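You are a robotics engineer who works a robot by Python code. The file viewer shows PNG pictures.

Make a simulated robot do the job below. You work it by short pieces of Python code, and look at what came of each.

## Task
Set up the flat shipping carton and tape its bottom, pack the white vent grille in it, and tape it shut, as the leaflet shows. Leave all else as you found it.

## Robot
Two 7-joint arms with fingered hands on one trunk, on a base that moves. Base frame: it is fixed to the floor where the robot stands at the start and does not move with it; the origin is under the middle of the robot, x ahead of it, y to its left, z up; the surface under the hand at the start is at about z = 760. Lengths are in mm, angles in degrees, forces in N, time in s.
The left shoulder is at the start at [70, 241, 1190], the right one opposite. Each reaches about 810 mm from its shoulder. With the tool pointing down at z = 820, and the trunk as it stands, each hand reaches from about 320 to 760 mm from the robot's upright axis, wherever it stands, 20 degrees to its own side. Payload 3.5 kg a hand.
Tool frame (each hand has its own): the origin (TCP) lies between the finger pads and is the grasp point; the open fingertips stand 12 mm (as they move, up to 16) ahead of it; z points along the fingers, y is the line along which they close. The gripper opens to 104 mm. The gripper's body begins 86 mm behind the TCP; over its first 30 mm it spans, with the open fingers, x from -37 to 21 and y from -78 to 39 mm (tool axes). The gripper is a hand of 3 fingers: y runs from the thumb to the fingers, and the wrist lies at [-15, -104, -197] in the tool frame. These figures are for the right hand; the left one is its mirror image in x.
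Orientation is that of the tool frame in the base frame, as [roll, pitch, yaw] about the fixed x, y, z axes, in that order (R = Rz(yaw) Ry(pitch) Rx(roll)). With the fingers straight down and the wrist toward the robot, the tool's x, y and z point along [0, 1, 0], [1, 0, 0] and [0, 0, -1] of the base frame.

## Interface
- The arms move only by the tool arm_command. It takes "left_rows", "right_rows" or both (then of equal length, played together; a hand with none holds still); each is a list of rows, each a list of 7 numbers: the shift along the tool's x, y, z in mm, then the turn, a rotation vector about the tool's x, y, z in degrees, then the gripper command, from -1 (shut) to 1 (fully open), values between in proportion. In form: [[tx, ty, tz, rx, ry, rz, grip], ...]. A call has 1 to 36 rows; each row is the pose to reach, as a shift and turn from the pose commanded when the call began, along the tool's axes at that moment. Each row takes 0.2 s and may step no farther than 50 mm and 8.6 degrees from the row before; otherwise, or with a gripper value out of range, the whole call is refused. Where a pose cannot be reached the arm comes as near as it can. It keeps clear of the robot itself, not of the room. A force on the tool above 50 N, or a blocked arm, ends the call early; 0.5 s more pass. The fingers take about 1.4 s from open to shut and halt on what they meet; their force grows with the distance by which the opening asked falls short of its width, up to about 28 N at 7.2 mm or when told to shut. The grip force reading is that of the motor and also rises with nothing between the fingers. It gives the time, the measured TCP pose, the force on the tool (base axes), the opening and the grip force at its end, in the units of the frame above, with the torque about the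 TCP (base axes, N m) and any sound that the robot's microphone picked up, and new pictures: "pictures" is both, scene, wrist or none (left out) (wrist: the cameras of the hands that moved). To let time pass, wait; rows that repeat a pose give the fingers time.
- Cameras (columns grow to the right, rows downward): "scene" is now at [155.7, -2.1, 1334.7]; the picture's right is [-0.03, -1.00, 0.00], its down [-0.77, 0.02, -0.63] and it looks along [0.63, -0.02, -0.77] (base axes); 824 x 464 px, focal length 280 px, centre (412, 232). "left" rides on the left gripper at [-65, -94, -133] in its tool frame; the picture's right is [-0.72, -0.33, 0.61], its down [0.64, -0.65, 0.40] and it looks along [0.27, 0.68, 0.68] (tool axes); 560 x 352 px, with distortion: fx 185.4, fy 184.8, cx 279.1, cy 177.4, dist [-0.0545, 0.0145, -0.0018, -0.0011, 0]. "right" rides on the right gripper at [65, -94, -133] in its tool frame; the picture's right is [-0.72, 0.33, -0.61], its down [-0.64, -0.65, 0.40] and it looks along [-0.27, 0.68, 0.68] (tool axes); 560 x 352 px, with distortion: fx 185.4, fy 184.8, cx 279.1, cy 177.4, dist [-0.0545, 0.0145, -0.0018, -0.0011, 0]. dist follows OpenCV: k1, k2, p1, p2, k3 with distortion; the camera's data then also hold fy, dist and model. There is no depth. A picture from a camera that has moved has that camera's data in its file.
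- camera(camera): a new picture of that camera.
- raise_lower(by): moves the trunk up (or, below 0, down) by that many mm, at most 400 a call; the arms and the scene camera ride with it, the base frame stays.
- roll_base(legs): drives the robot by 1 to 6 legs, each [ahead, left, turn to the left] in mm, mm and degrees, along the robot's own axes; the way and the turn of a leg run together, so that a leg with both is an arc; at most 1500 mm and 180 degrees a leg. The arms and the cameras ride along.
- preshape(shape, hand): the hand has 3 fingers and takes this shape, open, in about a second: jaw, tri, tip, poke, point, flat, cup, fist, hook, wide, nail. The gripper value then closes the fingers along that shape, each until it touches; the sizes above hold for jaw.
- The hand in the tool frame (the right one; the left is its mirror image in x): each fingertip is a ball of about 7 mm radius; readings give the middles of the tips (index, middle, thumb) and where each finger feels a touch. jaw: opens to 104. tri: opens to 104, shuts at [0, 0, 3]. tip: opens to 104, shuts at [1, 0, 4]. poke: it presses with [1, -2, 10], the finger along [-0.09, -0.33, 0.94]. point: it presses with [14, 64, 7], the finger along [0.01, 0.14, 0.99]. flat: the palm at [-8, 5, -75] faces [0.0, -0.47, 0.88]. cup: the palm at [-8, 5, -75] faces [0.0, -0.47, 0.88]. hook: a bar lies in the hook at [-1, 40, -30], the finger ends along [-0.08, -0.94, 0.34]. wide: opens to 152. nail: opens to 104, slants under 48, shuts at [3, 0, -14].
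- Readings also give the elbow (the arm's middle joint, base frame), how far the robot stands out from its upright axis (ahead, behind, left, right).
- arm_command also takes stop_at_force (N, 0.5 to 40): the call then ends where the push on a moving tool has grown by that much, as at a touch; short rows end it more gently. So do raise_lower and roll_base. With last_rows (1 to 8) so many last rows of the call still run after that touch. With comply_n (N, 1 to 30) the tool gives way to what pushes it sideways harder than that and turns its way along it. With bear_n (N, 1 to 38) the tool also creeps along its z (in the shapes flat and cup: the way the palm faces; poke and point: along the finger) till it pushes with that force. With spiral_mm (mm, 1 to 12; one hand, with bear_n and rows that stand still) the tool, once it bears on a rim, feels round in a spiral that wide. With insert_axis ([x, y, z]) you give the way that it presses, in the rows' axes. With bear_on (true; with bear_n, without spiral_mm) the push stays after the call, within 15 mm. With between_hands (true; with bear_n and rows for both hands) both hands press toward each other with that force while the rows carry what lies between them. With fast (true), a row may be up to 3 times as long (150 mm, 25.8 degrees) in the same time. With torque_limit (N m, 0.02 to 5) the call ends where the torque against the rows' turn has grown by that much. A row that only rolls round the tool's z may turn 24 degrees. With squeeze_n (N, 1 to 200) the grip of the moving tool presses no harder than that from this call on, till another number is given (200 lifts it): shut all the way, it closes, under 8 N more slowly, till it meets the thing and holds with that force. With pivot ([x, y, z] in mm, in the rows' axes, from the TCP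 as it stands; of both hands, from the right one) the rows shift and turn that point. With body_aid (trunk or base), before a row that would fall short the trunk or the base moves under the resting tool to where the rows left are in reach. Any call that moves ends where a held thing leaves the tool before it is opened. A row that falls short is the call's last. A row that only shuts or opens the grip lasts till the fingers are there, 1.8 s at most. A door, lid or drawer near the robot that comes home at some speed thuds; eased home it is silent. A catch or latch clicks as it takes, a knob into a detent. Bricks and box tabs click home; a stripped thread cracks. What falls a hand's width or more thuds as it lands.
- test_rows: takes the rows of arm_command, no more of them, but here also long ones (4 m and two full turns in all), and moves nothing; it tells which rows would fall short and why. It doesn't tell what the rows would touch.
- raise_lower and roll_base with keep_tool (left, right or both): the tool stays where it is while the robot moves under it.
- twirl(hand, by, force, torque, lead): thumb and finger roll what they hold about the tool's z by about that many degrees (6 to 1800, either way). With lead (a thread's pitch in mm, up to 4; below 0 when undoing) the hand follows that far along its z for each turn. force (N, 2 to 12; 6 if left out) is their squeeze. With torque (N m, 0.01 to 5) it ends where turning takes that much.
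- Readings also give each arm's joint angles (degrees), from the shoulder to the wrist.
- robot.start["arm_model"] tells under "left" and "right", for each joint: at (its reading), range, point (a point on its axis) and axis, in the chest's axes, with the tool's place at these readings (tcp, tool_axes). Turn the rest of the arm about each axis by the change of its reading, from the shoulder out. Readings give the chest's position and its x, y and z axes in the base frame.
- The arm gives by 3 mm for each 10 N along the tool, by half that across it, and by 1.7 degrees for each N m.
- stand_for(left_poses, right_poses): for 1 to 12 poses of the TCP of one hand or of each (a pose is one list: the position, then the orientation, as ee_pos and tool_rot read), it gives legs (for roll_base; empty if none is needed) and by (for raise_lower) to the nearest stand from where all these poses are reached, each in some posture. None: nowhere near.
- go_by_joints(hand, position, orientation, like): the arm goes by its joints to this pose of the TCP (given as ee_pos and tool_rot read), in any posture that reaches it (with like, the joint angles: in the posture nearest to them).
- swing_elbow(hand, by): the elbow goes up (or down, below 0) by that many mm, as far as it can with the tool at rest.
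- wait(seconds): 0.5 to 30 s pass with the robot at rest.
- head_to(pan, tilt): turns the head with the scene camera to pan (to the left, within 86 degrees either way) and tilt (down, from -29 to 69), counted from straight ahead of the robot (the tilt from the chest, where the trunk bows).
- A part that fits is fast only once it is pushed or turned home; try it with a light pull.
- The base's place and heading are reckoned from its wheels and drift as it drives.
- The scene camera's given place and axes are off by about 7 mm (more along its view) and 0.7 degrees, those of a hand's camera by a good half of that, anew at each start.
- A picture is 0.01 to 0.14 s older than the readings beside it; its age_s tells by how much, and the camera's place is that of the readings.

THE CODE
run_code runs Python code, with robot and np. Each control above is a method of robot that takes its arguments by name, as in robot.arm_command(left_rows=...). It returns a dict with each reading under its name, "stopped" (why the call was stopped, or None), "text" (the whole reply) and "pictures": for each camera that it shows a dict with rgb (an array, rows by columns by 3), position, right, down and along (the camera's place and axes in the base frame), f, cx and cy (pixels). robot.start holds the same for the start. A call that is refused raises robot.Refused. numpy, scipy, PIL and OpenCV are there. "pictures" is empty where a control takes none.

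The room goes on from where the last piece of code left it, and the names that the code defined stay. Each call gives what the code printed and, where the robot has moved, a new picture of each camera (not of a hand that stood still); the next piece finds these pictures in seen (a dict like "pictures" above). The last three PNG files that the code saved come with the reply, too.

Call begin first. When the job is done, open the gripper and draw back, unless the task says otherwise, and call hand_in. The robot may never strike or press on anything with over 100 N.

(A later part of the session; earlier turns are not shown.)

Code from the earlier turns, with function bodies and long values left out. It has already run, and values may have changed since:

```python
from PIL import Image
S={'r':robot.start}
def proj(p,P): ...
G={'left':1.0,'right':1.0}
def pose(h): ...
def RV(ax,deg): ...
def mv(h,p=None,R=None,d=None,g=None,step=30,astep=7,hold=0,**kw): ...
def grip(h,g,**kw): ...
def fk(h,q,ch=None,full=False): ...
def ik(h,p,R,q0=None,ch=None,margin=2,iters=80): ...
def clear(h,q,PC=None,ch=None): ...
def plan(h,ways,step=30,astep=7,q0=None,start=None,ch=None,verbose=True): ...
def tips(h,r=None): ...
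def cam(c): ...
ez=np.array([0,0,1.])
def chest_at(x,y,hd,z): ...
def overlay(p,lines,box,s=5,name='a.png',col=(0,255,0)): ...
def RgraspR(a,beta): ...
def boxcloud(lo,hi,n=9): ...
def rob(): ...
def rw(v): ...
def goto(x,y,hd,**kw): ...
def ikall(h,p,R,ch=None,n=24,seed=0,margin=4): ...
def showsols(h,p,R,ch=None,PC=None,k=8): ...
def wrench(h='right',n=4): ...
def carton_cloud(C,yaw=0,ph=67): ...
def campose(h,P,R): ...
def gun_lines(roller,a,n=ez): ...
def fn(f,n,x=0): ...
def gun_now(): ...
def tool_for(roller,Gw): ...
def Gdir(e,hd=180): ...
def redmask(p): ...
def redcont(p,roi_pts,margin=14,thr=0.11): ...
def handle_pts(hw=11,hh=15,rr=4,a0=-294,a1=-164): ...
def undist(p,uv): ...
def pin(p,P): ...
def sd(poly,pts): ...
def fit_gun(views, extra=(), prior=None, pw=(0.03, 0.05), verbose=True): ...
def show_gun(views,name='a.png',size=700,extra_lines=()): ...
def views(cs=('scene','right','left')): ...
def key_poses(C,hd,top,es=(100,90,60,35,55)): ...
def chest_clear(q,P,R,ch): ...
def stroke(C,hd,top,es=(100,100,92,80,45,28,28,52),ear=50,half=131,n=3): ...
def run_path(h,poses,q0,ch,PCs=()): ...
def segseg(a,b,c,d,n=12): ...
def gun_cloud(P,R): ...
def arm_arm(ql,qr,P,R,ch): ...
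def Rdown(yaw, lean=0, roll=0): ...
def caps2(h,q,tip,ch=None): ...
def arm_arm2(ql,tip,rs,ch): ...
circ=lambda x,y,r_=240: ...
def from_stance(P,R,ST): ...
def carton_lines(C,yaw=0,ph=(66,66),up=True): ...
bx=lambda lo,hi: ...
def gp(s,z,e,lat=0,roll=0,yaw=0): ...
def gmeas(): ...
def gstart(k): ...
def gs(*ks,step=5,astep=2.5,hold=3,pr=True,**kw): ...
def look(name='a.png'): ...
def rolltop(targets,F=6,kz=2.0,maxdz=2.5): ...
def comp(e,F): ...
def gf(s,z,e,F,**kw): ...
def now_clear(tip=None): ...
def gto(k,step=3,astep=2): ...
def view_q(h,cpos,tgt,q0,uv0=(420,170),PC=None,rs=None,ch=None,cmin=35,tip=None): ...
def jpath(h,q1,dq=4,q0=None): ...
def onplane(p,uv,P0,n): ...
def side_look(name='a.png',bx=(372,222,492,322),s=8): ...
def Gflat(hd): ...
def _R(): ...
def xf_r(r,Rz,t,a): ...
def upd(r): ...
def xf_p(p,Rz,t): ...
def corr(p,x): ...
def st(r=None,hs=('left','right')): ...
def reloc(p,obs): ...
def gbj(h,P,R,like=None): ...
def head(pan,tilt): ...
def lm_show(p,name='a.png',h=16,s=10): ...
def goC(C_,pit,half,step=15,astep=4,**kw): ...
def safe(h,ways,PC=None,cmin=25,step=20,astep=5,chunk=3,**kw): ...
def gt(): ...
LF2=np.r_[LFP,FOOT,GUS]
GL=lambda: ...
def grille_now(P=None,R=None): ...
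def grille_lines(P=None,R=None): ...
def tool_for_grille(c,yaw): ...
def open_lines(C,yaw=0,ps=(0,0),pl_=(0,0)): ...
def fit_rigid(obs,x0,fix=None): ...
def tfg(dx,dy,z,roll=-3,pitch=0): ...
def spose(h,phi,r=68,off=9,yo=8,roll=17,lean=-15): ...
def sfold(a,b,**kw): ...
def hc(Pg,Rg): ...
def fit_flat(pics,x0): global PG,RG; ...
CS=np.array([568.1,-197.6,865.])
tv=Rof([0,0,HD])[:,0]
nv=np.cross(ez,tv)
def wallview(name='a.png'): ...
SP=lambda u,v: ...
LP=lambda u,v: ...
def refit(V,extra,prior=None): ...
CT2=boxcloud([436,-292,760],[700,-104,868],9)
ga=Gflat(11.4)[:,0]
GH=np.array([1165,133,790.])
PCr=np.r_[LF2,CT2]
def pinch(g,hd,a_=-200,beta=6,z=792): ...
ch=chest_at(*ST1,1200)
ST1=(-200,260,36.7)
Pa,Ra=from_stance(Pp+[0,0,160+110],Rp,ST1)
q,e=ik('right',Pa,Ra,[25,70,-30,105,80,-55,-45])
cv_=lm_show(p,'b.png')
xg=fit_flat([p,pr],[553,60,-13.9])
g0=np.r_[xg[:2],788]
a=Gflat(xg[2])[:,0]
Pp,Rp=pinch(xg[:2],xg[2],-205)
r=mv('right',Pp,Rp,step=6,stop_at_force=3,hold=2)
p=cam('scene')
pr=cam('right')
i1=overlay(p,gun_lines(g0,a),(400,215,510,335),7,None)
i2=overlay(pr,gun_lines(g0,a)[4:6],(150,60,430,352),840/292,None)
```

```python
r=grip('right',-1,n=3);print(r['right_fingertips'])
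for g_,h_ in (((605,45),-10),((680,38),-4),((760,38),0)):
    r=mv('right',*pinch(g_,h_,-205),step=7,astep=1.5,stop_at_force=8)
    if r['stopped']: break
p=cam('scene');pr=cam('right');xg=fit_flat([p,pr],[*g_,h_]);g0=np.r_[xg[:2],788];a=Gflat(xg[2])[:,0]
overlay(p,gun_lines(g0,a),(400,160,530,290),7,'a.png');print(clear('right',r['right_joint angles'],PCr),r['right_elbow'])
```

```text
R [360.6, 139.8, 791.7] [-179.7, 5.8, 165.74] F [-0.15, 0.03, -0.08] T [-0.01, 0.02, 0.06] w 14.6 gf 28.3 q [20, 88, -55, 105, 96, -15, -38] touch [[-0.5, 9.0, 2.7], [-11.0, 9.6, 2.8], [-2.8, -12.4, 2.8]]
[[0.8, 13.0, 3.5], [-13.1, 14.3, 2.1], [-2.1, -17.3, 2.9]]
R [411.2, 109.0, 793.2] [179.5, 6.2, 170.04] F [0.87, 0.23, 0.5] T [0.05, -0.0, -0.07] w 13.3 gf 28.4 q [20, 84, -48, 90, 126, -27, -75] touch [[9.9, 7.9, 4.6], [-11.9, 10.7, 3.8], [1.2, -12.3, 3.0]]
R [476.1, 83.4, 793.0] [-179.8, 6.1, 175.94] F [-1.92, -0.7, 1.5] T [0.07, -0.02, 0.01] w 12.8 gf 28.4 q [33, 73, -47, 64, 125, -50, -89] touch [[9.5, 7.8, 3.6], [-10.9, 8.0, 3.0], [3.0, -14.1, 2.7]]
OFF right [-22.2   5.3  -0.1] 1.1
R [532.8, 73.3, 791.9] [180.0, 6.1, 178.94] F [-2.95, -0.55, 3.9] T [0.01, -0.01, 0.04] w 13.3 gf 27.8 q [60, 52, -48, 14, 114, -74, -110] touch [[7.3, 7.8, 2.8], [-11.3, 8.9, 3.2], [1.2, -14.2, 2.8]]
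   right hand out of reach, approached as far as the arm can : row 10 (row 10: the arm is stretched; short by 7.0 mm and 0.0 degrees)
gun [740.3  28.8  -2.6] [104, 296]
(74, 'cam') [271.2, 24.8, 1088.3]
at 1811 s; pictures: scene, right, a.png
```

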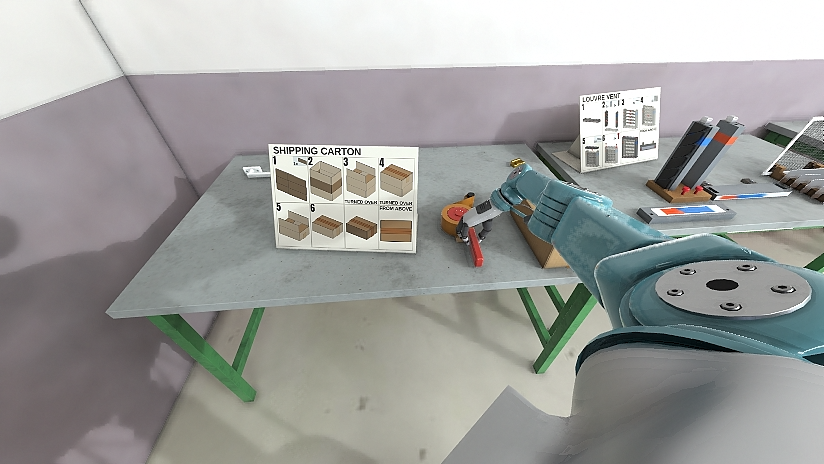

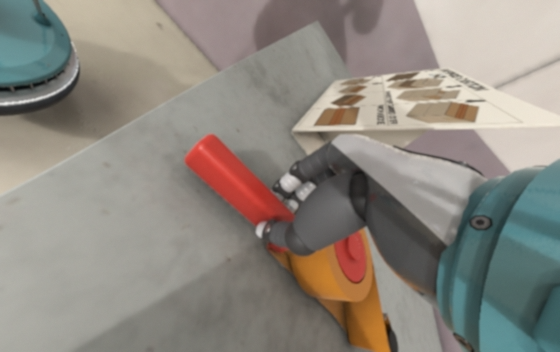

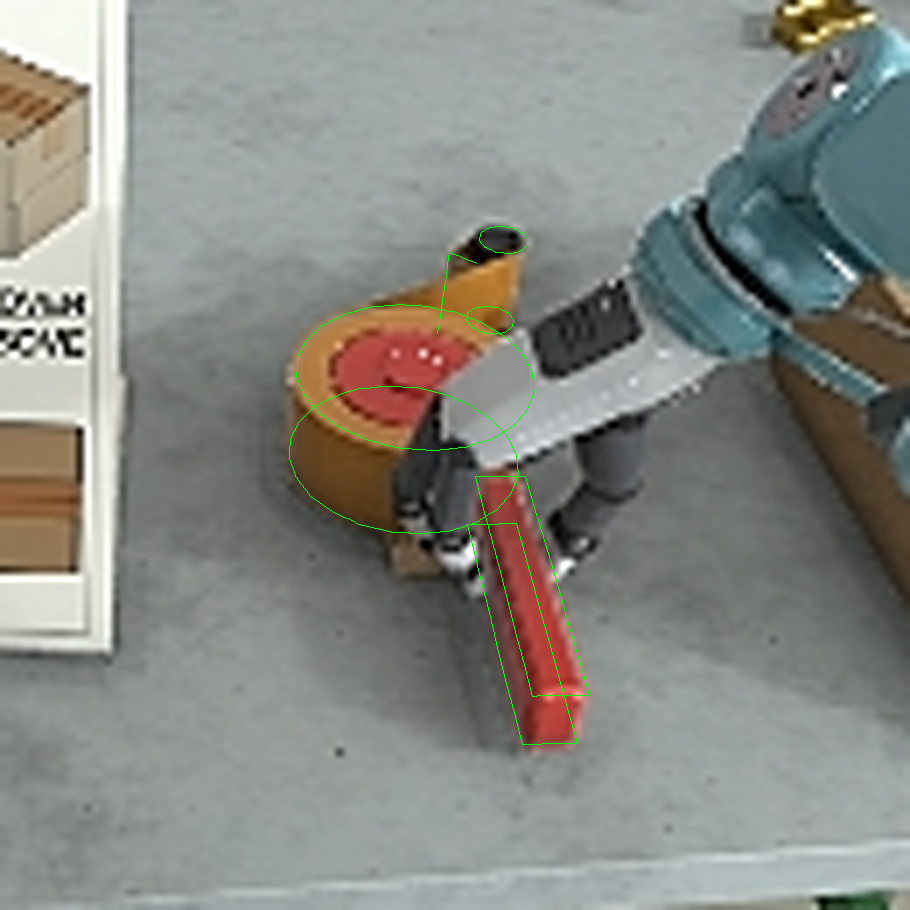

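```python
r=mv('right',d=[-3,0,2],quiet=True)
hd=S['r']['robot x, y, heading'][2]
r=goto(0,255,hd,keep_tool='right');st(r,['right']);print(r['right_elbow'],clear('right',r['right_joint angles'],PCr))
for g_,h_ in (((830,40),1),((925,45),4)):
    r=mv('right',*pinch(g_,h_,-207,z=793.5),step=7,astep=1.5,stop_at_force=8)
    if r['stopped'] or r['off']: break
p=cam('scene');pr=cam('right');xg=fit_flat([p,pr],[*g_,h_]);g0=np.r_[xg[:2],788];a=Gflat(xg[2])[:,0]
overlay(p,gun_lines(g0,a),(390,150,540,300),6,'a.png');print(clear('right',r['right_joint angles'],PCr),r['right_elbow'])
```

```text
base [-8.4, 256.3, 36.44] None chest [31.0, 284.4, 1199.7]
R [526.0, 72.9, 792.6] [180.0, 6.0, 179.34] F [-0.75, -1.02, 0.7] T [0.05, -0.01, -0.11] w 13.6 gf 27.7 q [14, 97, -59, 102, 162, -21, -114] touch [[7.9, 7.7, 3.8], [-10.3, 8.5, 3.0], [0.2, -13.8, 3.3]]
[378.6, -133.6, 1213.6] (73, 'cam')
R [621.5, 66.4, 792.5] [179.9, 5.9, -179.26] F [-0.19, 0.58, -1.3] T [0.02, 0.03, 0.04] w 13.4 gf 28.2 q [22, 82, -47, 75, 137, -45, -97] touch [[6.3, 9.0, 3.8], [-11.3, 8.9, 3.6], [1.5, -14.5, 2.4]]
R [714.9, 60.8, 796.3] [-179.8, 6.2, -175.96] F [0.18, 0.84, -1.8] T [-0.02, 0.04, 0.08] w 13.5 gf 27.8 q [58, 54, -48, 18, 114, -76, -113] touch [[3.9, 9.3, 4.2], [-10.5, 8.2, 4.5], [0.2, -13.3, 3.6]]
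gun [921.   29.   -0.1] [106, 310]
(60, 'cam') [455.6, 9.8, 1088.9]
at 1825 s; pictures: scene, right, left, a.png
```

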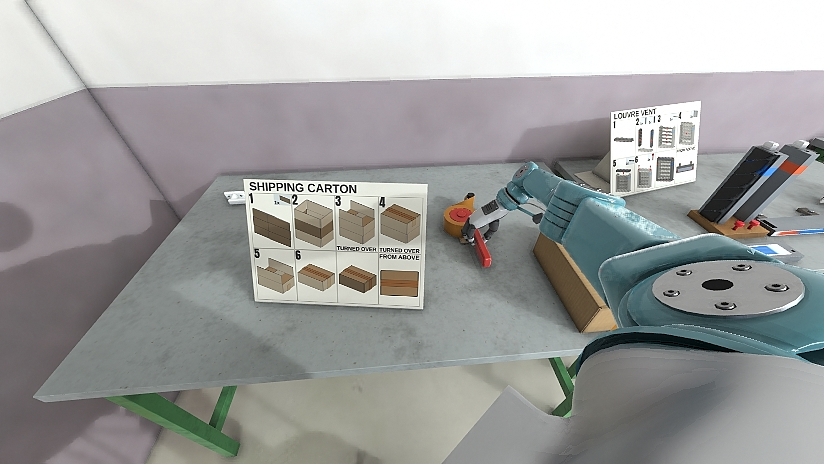

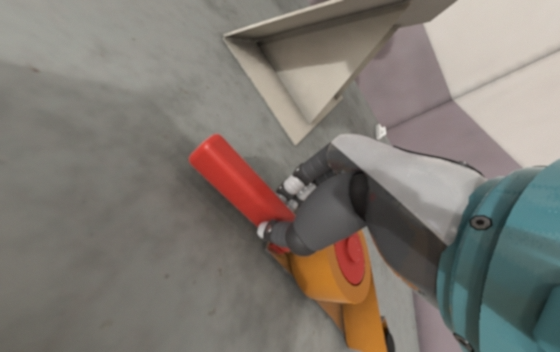

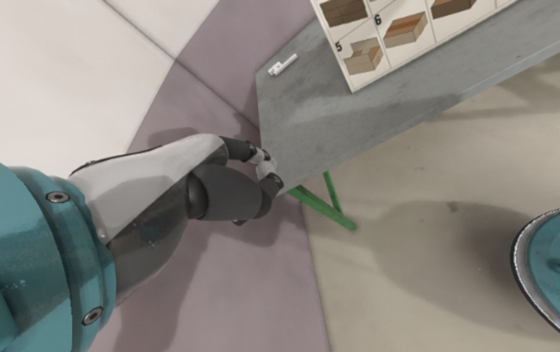

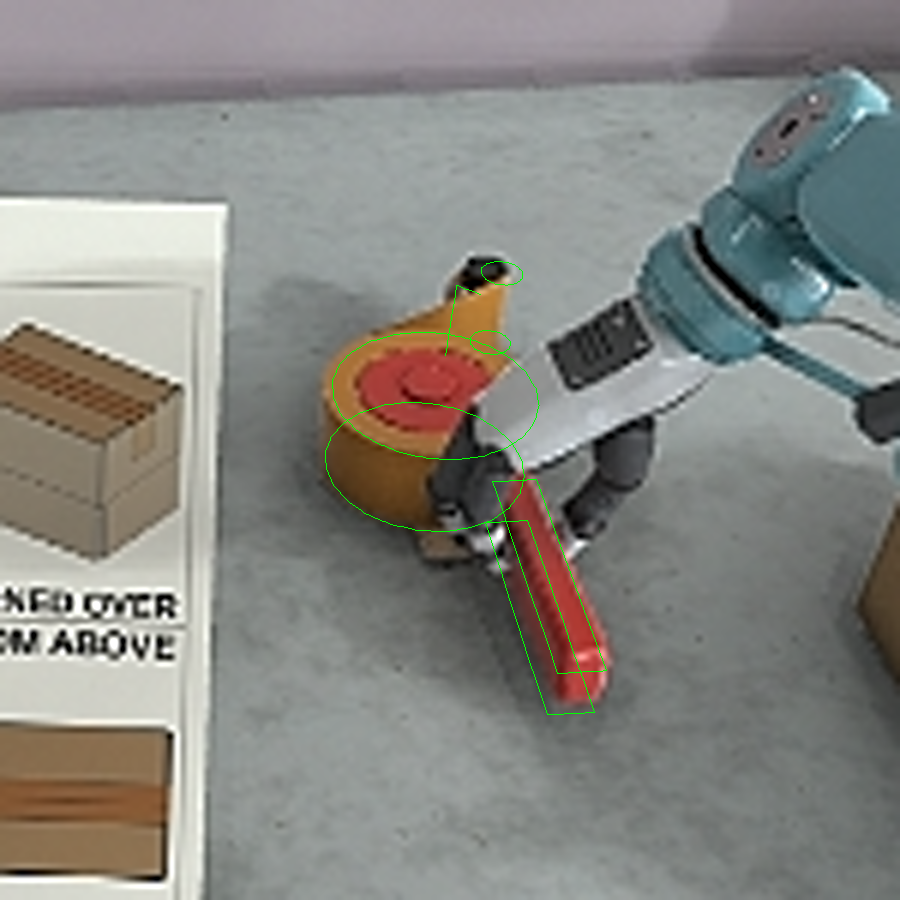

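```python
r=mv('right',d=[-3,0,-2.5],quiet=True)
r=goto(172,255,36.5,keep_tool='right');st(r,['right']);print(r['right_elbow'],clear('right',r['right_joint angles'],PCr))
for g_,h_ in (((1000,75),7),((1090,118),11.4)):
    pl=plan('right',[pinch(g_,h_,-207,z=792.5)],step=7,astep=1.5,verbose=False)
    ok=safe('right',[pinch(g_,h_,-207,z=792.5)],PCr,cmin=30,step=7,astep=1.5,chunk=6,stop_at_force=8)
    if not ok: break
st(None,['right'])
p=head(-40,42);cv_=lm_show(p,'b.png')
```

```text
base [170.0, 249.6, 36.04] None chest [208.9, 281.4, 1200.5]
R [707.2, 55.6, 793.4] [-179.9, 6.4, -176.56] F [0.8, 0.73, -1.6] T [0.02, 0.0, -0.09] w 13.3 gf 28.0 q [8, 97, -52, 98, 163, -27, -119] touch [[2.7, 9.2, 3.8], [-9.9, 8.4, 3.3], [-0.9, -13.3, 2.3]]
[557.9, -133.4, 1212.3] (55, 'cam')
ok (62, 'cam') [ 20.  79. -40.  76. 129. -50. -96.] [ 572. -117. 1129.]
ok (97, 'cam') [  54.   54.  -43.   30.  108.  -76. -108.] [ 629.    1. 1077.]
R [880.0, 105.9, 792.5] [180.0, 6.3, -168.76] F [-0.33, -1.16, -0.3] T [-0.01, -0.0, -0.01] w 12.7 gf 28.3 q [54, 54, -43, 30, 108, -76, -108] touch [[3.0, 7.4, 4.5], [-10.8, 7.8, 3.7], [-1.0, -14.1, 2.5]]
at 1841 s; pictures: scene, right, left, b.png
```

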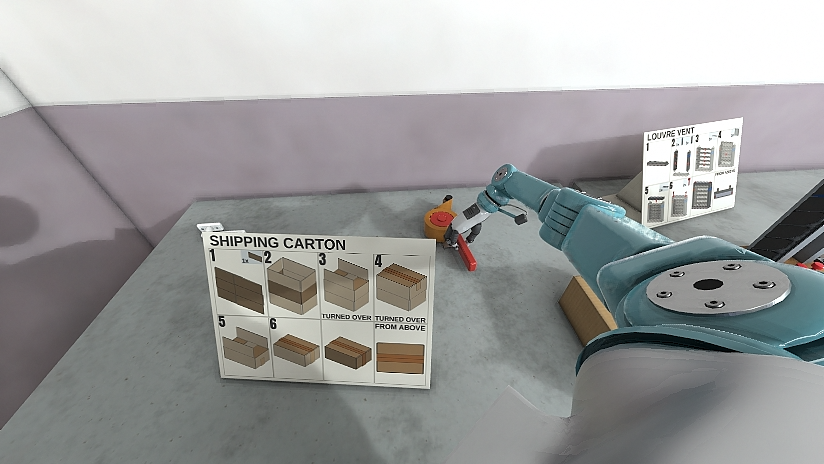

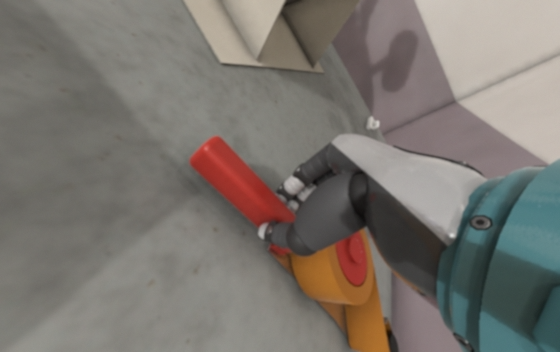

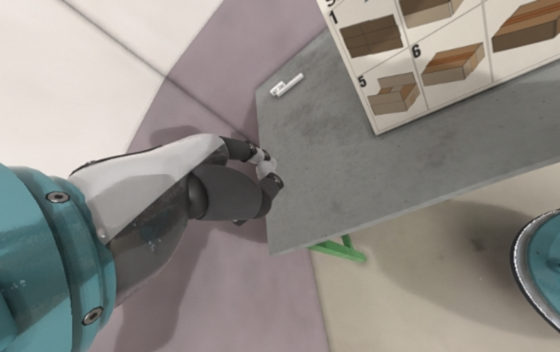

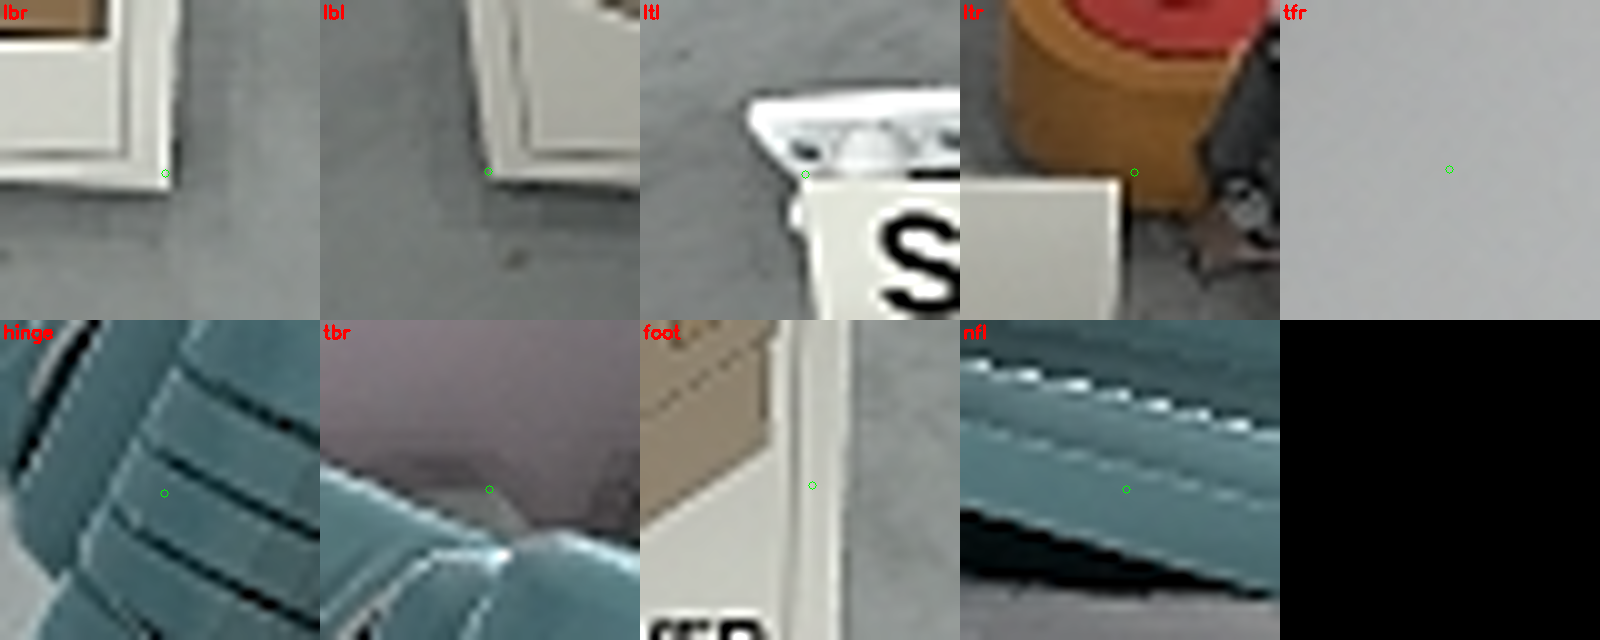

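```python
p=reloc(p,cv_(lbr=(170,190),lbl=(494,180),ltl=(800,180),ltr=(1121,182),tbr=(484,488)))
r=grip('right',0.1,quiet=True)
p=cam('scene');pr=cam('right');xg=fit_flat([p,pr],[1090,118,11.4])
r=mv('right',*pinch(xg[:2],xg[2],-272,beta=12,z=791.5),step=8,astep=2,stop_at_force=4)
r=grip('right',-1,n=3)
ok=safe('right',[pinch((1165,133),11.4,-272,beta=12,z=791.5)],PCr,cmin=30,step=6,astep=1.5,chunk=7,stop_at_force=8);st(None,['right'])
r=grip('right',0.2,quiet=True)
r=mv('right',d=[-35,-10,90],step=10)
p=cam('scene');pr=cam('right');xg=fit_flat([p,pr],[1165,133,11.4])
overlay(p,gun_lines(GH,ga),(390,160,510,280),8,'a.png');
```

```text
drift [ 1.16  0.56 -0.07] res [-0.4 -0.8 -1.1  0.2 -0.2  0.2  1.3 -0.3  0.4  0.2]
base now [171.5, 249.9, 35.97]
gun [1091.7  104.4    8.4] [110, 274]
R [819.2, 91.9, 792.1] [179.5, 12.0, -171.33] F [-0.04, -0.41, 0.6] T [0.03, 0.01, -0.01] w 56.1 gf 0.0 q [20, 74, -34, 72, 124, -50, -100] touch None
R [819.9, 92.8, 792.5] [179.4, 11.9, -171.53] F [0.26, 0.14, 0.14] T [0.02, -0.03, -0.11] w 12.7 gf 27.9 q [20, 74, -34, 72, 124, -51, -100] touch [[11.0, 7.4, 4.0], [-10.4, 8.0, 4.1], [2.6, -13.9, 2.6]]
ok (109, 'cam') [  49.   55.  -38.   36.  108.  -70. -110.] [ 626.  -11. 1070.]
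R [893.6, 109.1, 793.0] [179.9, 12.1, -168.53] F [-1.77, -0.37, 1.2] T [-0.06, 0.05, 0.02] w 13.3 gf 27.9 q [49, 55, -38, 36, 108, -70, -110] touch [[3.6, 7.7, 4.1], [-11.7, 8.1, 3.7], [-0.1, -13.4, 2.8]]
R [858.1, 97.7, 880.0] [-180.0, 12.2, -168.63] F [-0.06, 0.4, -0.6] T [0.0, -0.03, -0.01] w 62.3 gf 0.0 q [37, 75, -36, 69, 117, -65, -93] touch None
gun [1170.1  122.4    9.4] [106, 222]
at 1856 s; pictures: scene, right, a.png
```

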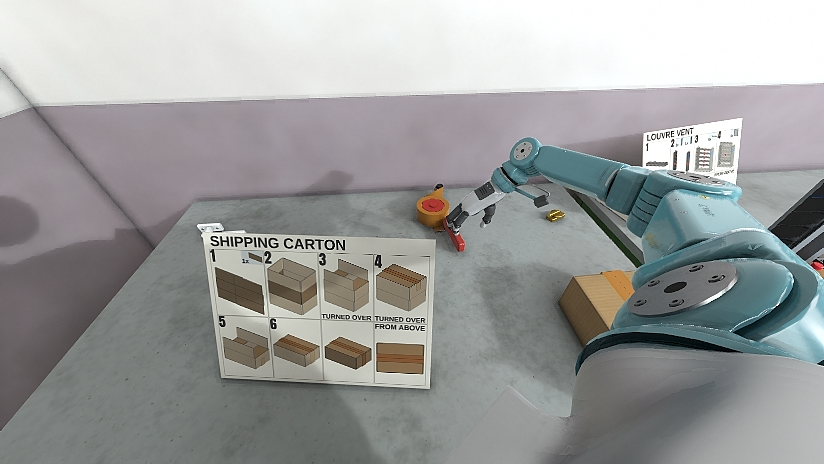

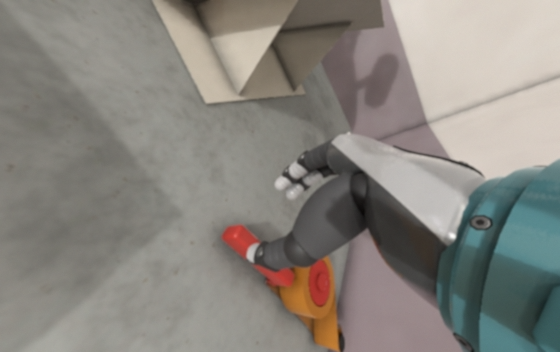

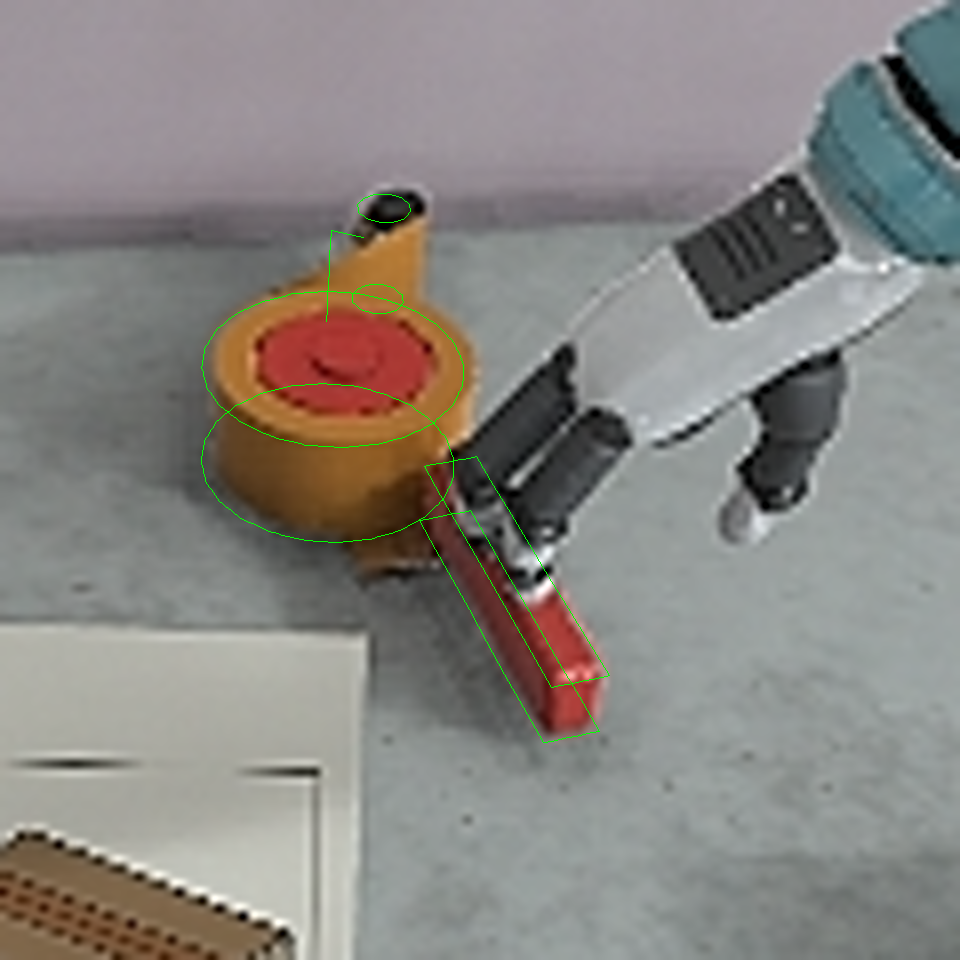

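```python
TB2=boxcloud([398,-380,760],[1230,300,765],14);GC_=boxcloud([870,80,760],[1180,230,820],6);PCv=np.r_[CT2,TB2,GC_,LF2]
tgt=np.array([698,-194,815.]);q0=np.array(S['r']['right_joint angles']);best=[]
for uv0 in ((100,100),(120,260),(200,300),(150,170),(330,310),(280,50)):
  for cp in ((830,-90,960),(850,-130,1000)):
    qv=view_q('right',np.array(cp,float),tgt,q0,uv0,PC=PCv,cmin=55,tip=np.array([0,0,12.]))
    P,R,J,_=fk('right',qv,None,True);c=campose('right',P,R);print(uv0,qv.round(),c['position'].round(),proj(c,tgt).round(),'tcp',P.round(),clear('right',qv,PCv));best.append(qv)
```

```text
(100, 100) [ 38.  76. -45.  64.  80. -76. -97.] [ 792. -103.  998.] [[95. 95.]] tcp [849. -92. 832.] (19, 'fing')
(100, 100) [  56.   67.  -50.   39.   96. -105. -141.] [ 843. -128. 1002.] [[ 99. 100.]] tcp [809. -39. 855.] (68, 'fing')
(120, 260) [ 61.  65. -64.  21.  66. -72. -24.] [823. -89. 963.] [[120. 260.]] tcp [ 835. -216.  843.] (31, 'fing')
(120, 260) [ 63.  72. -60.  20.  63. -75.  -6.] [ 842. -128. 1002.] [[120. 260.]] tcp [ 823. -258.  886.] (74, 'fing')
(200, 300) [ 29.  79. -39.  45.  76. -71.  10.] [820. -91. 966.] [[201. 301.]] tcp [ 807. -201.  830.] (16, 'fing')
(200, 300) [ 53.  74. -54.  20.  82. -74.  -0.] [ 844. -129. 1002.] [[201. 300.]] tcp [ 817. -217.  852.] (41, 'fing')
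(150, 170) [  59.   59.  -58.   33.   72.  -96. -100.] [ 816.  -76. 1000.] [[148. 168.]] tcp [816. -99. 826.] (7, 'fing')
(150, 170) [  66.   62.  -73.   28.   95. -107. -133.] [ 835. -125. 1008.] [[149. 168.]] tcp [785. -77. 847.] (56, 'fing')
(330, 310) [ 16.  87. -47.  52. 134. -63.  -5.] [ 789.  -87. 1004.] [[331. 317.]] tcp [767. -94. 830.] (7, 'thumb')
(330, 310) [ 30.  81. -52.  34. 126. -68.  17.] [ 846. -129. 1002.] [[331. 310.]] tcp [ 809. -135.  831.] (11, 'fing')
(280, 50) [  36.   74.  -53.   72.   49.  -81. -115.] [814. -95. 992.] [[282.  48.]] tcp [ 861. -144.  831.] (20, 'fing')
(280, 50) [  42.   74.  -54.   62.   65.  -80. -132.] [ 844. -129. 1003.] [[281.  50.]] tcp [ 868. -142.  829.] (23, 'fing')
at 1856 s; pictures: none, as the robot has not moved
```

```python
qv=best[1];P,R=fk('right',qv)
ok=safe('right',[(pose('right')[0]+[-20,-40,30],pose('right')[1]),(P+[0,0,15],R)],PCv,cmin=30,step=15,astep=4)
p=cam('right');uv=proj(p,tgt)[0].astype(int);print(uv)
Xw=lambda l,z:CS-131*tv+l*nv+z*ez
overlay(p,[[Xw(-60,z),Xw(-35,z)] for z in (0,-25,-50,-75,-100)],(max(0,uv[0]-90),max(0,uv[1]-90),uv[0]+90,uv[1]+90),6,'a.png');
```

```text
ok (74, 'fing') [  54.   67.  -43.   41.   91. -109. -139.] [ 619.  -49. 1124.]
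[104 108]
at 1862 s; pictures: scene, right, a.png
```

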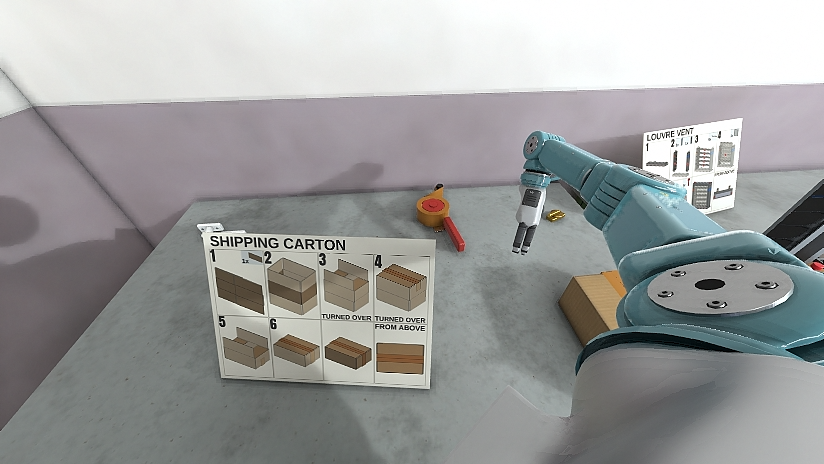

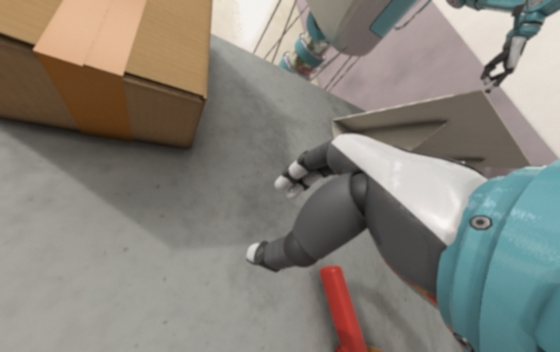

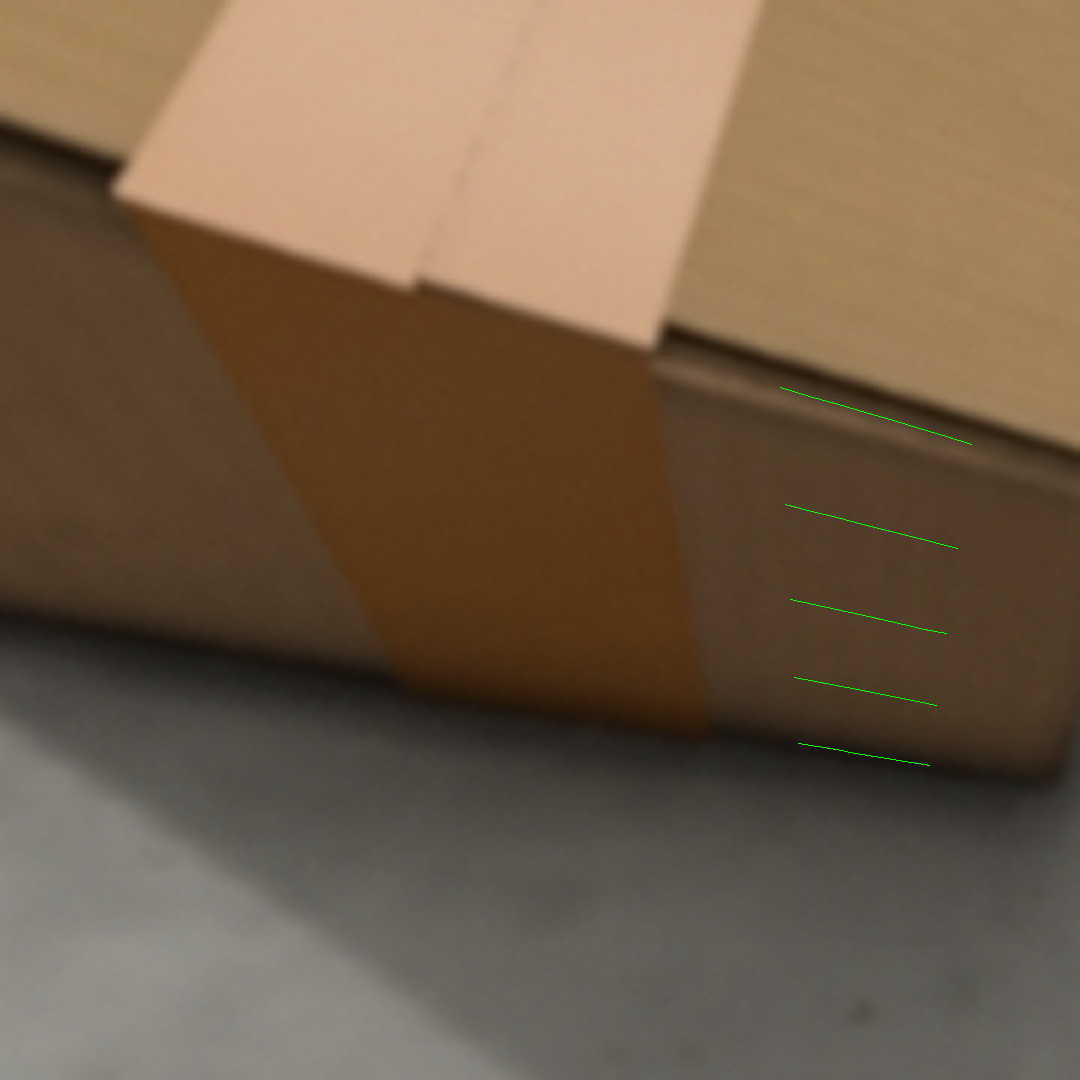

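```python
P,R=pose('right')
ok=safe('right',[(P+[-40,0,130],RV(ez,30)@R),(np.array([640,-20,1060.]),Rdown(70,0))],np.r_[CT2,LF2],cmin=30,step=20,astep=5)
r=upd(robot.raise_lower(by=100))
r=goto(-200,100,S['r']['robot x, y, heading'][2]);r=goto(*rob()[0][:2],0)
r=upd(robot.preshape(shape='jaw',hand='left'));G['left']=1
o,Rb=rob();hd=S['r']['robot x, y, heading'][2]
r=mv('right',o+Rb@[400,-380,1060],Rdown(hd+20,0),g=1,step=25,astep=6)
p=head(-3,35);cv_=lm_show(p,'b.png')
```

```text
ok (89, 'fing') [123. 132. -87. 120. 112. -90. -40.] [ 381. -195. 1130.]
base [-194.1, 108.7, 35.37] None chest [-177.2, 123.0, 1308.0]
base [-195.6, 106.5, -0.83] None chest [-172.7, 109.7, 1307.4]
R [202.4, -278.3, 1061.4] [-179.8, 0.2, 109.07] F [-0.5, -0.68, 1.0] T [0.04, 0.03, 0.01] w 99.8 gf 0.1 q [70, 92, -77, 122, 76, -45, 14] touch None
at 1885 s; pictures: scene, right, left, b.png
```

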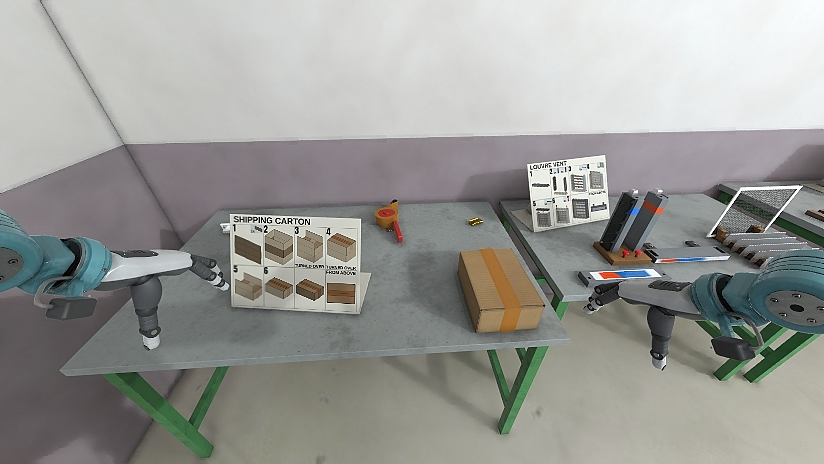

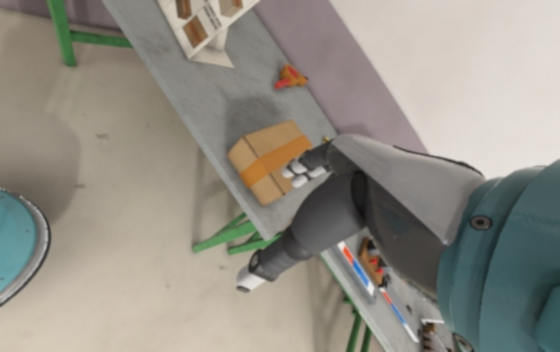

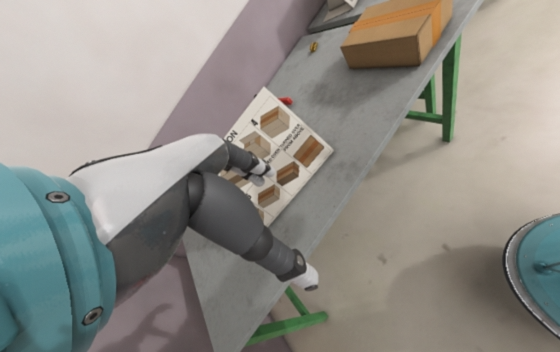

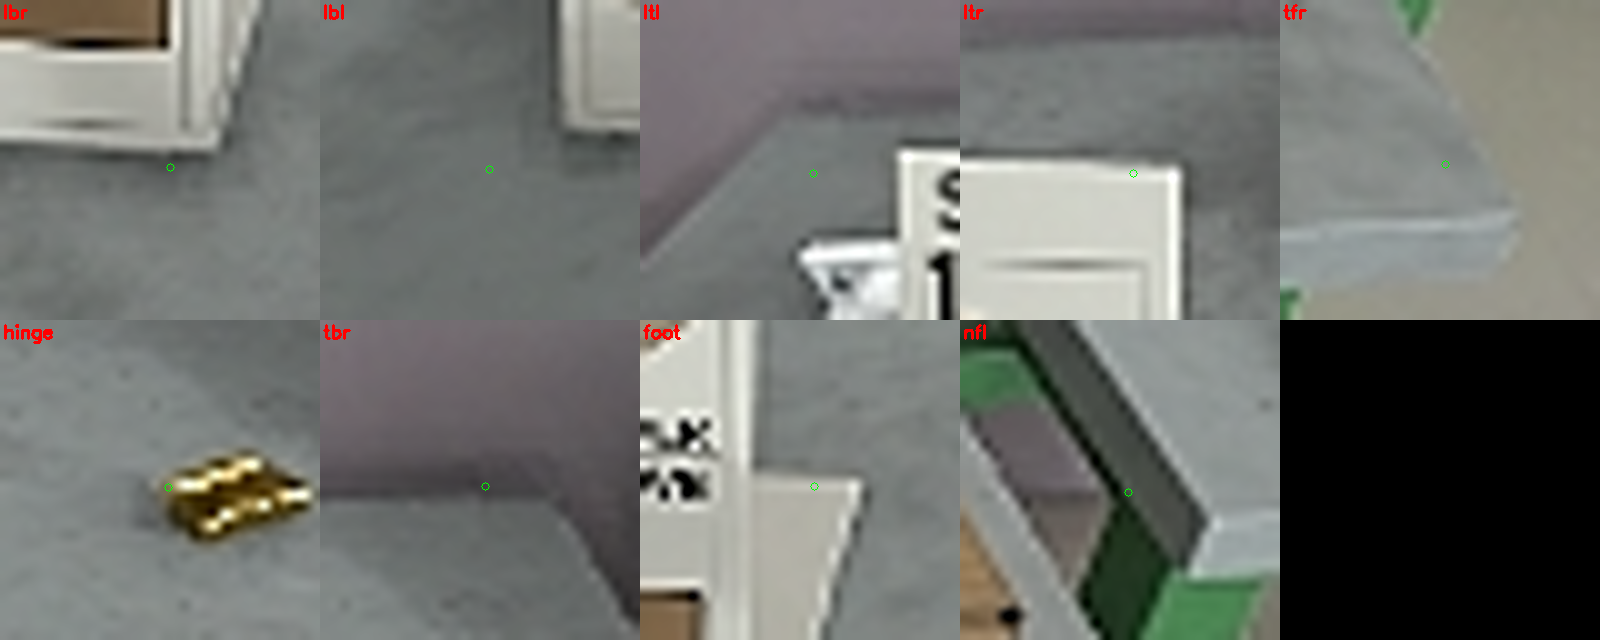

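```python
r = robot.camera(camera="scene")
from PIL import Image
im = Image.fromarray(r["pictures"]["scene"]["rgb"])
im.resize((im.width*2, im.height*2), Image.LANCZOS).save("final_scene.png")
print(r["text"][:800])
```

```text
taken
at 1885 s; pictures: final_scene.png
```

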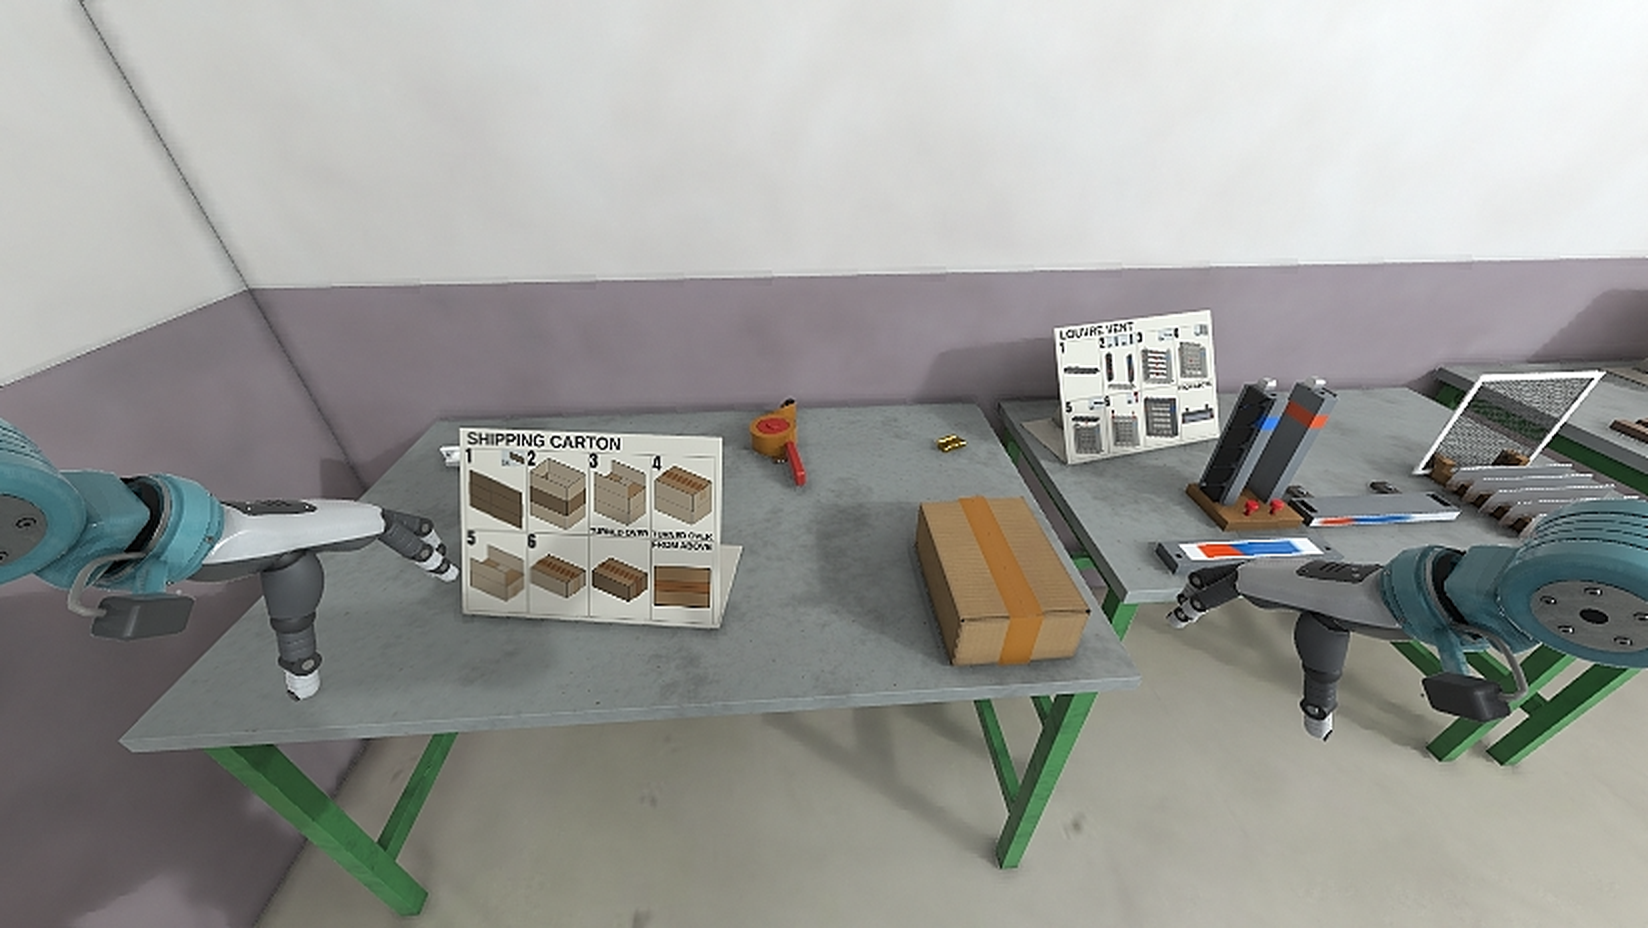

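Request:
hand_in()

```text
Handed in.
```

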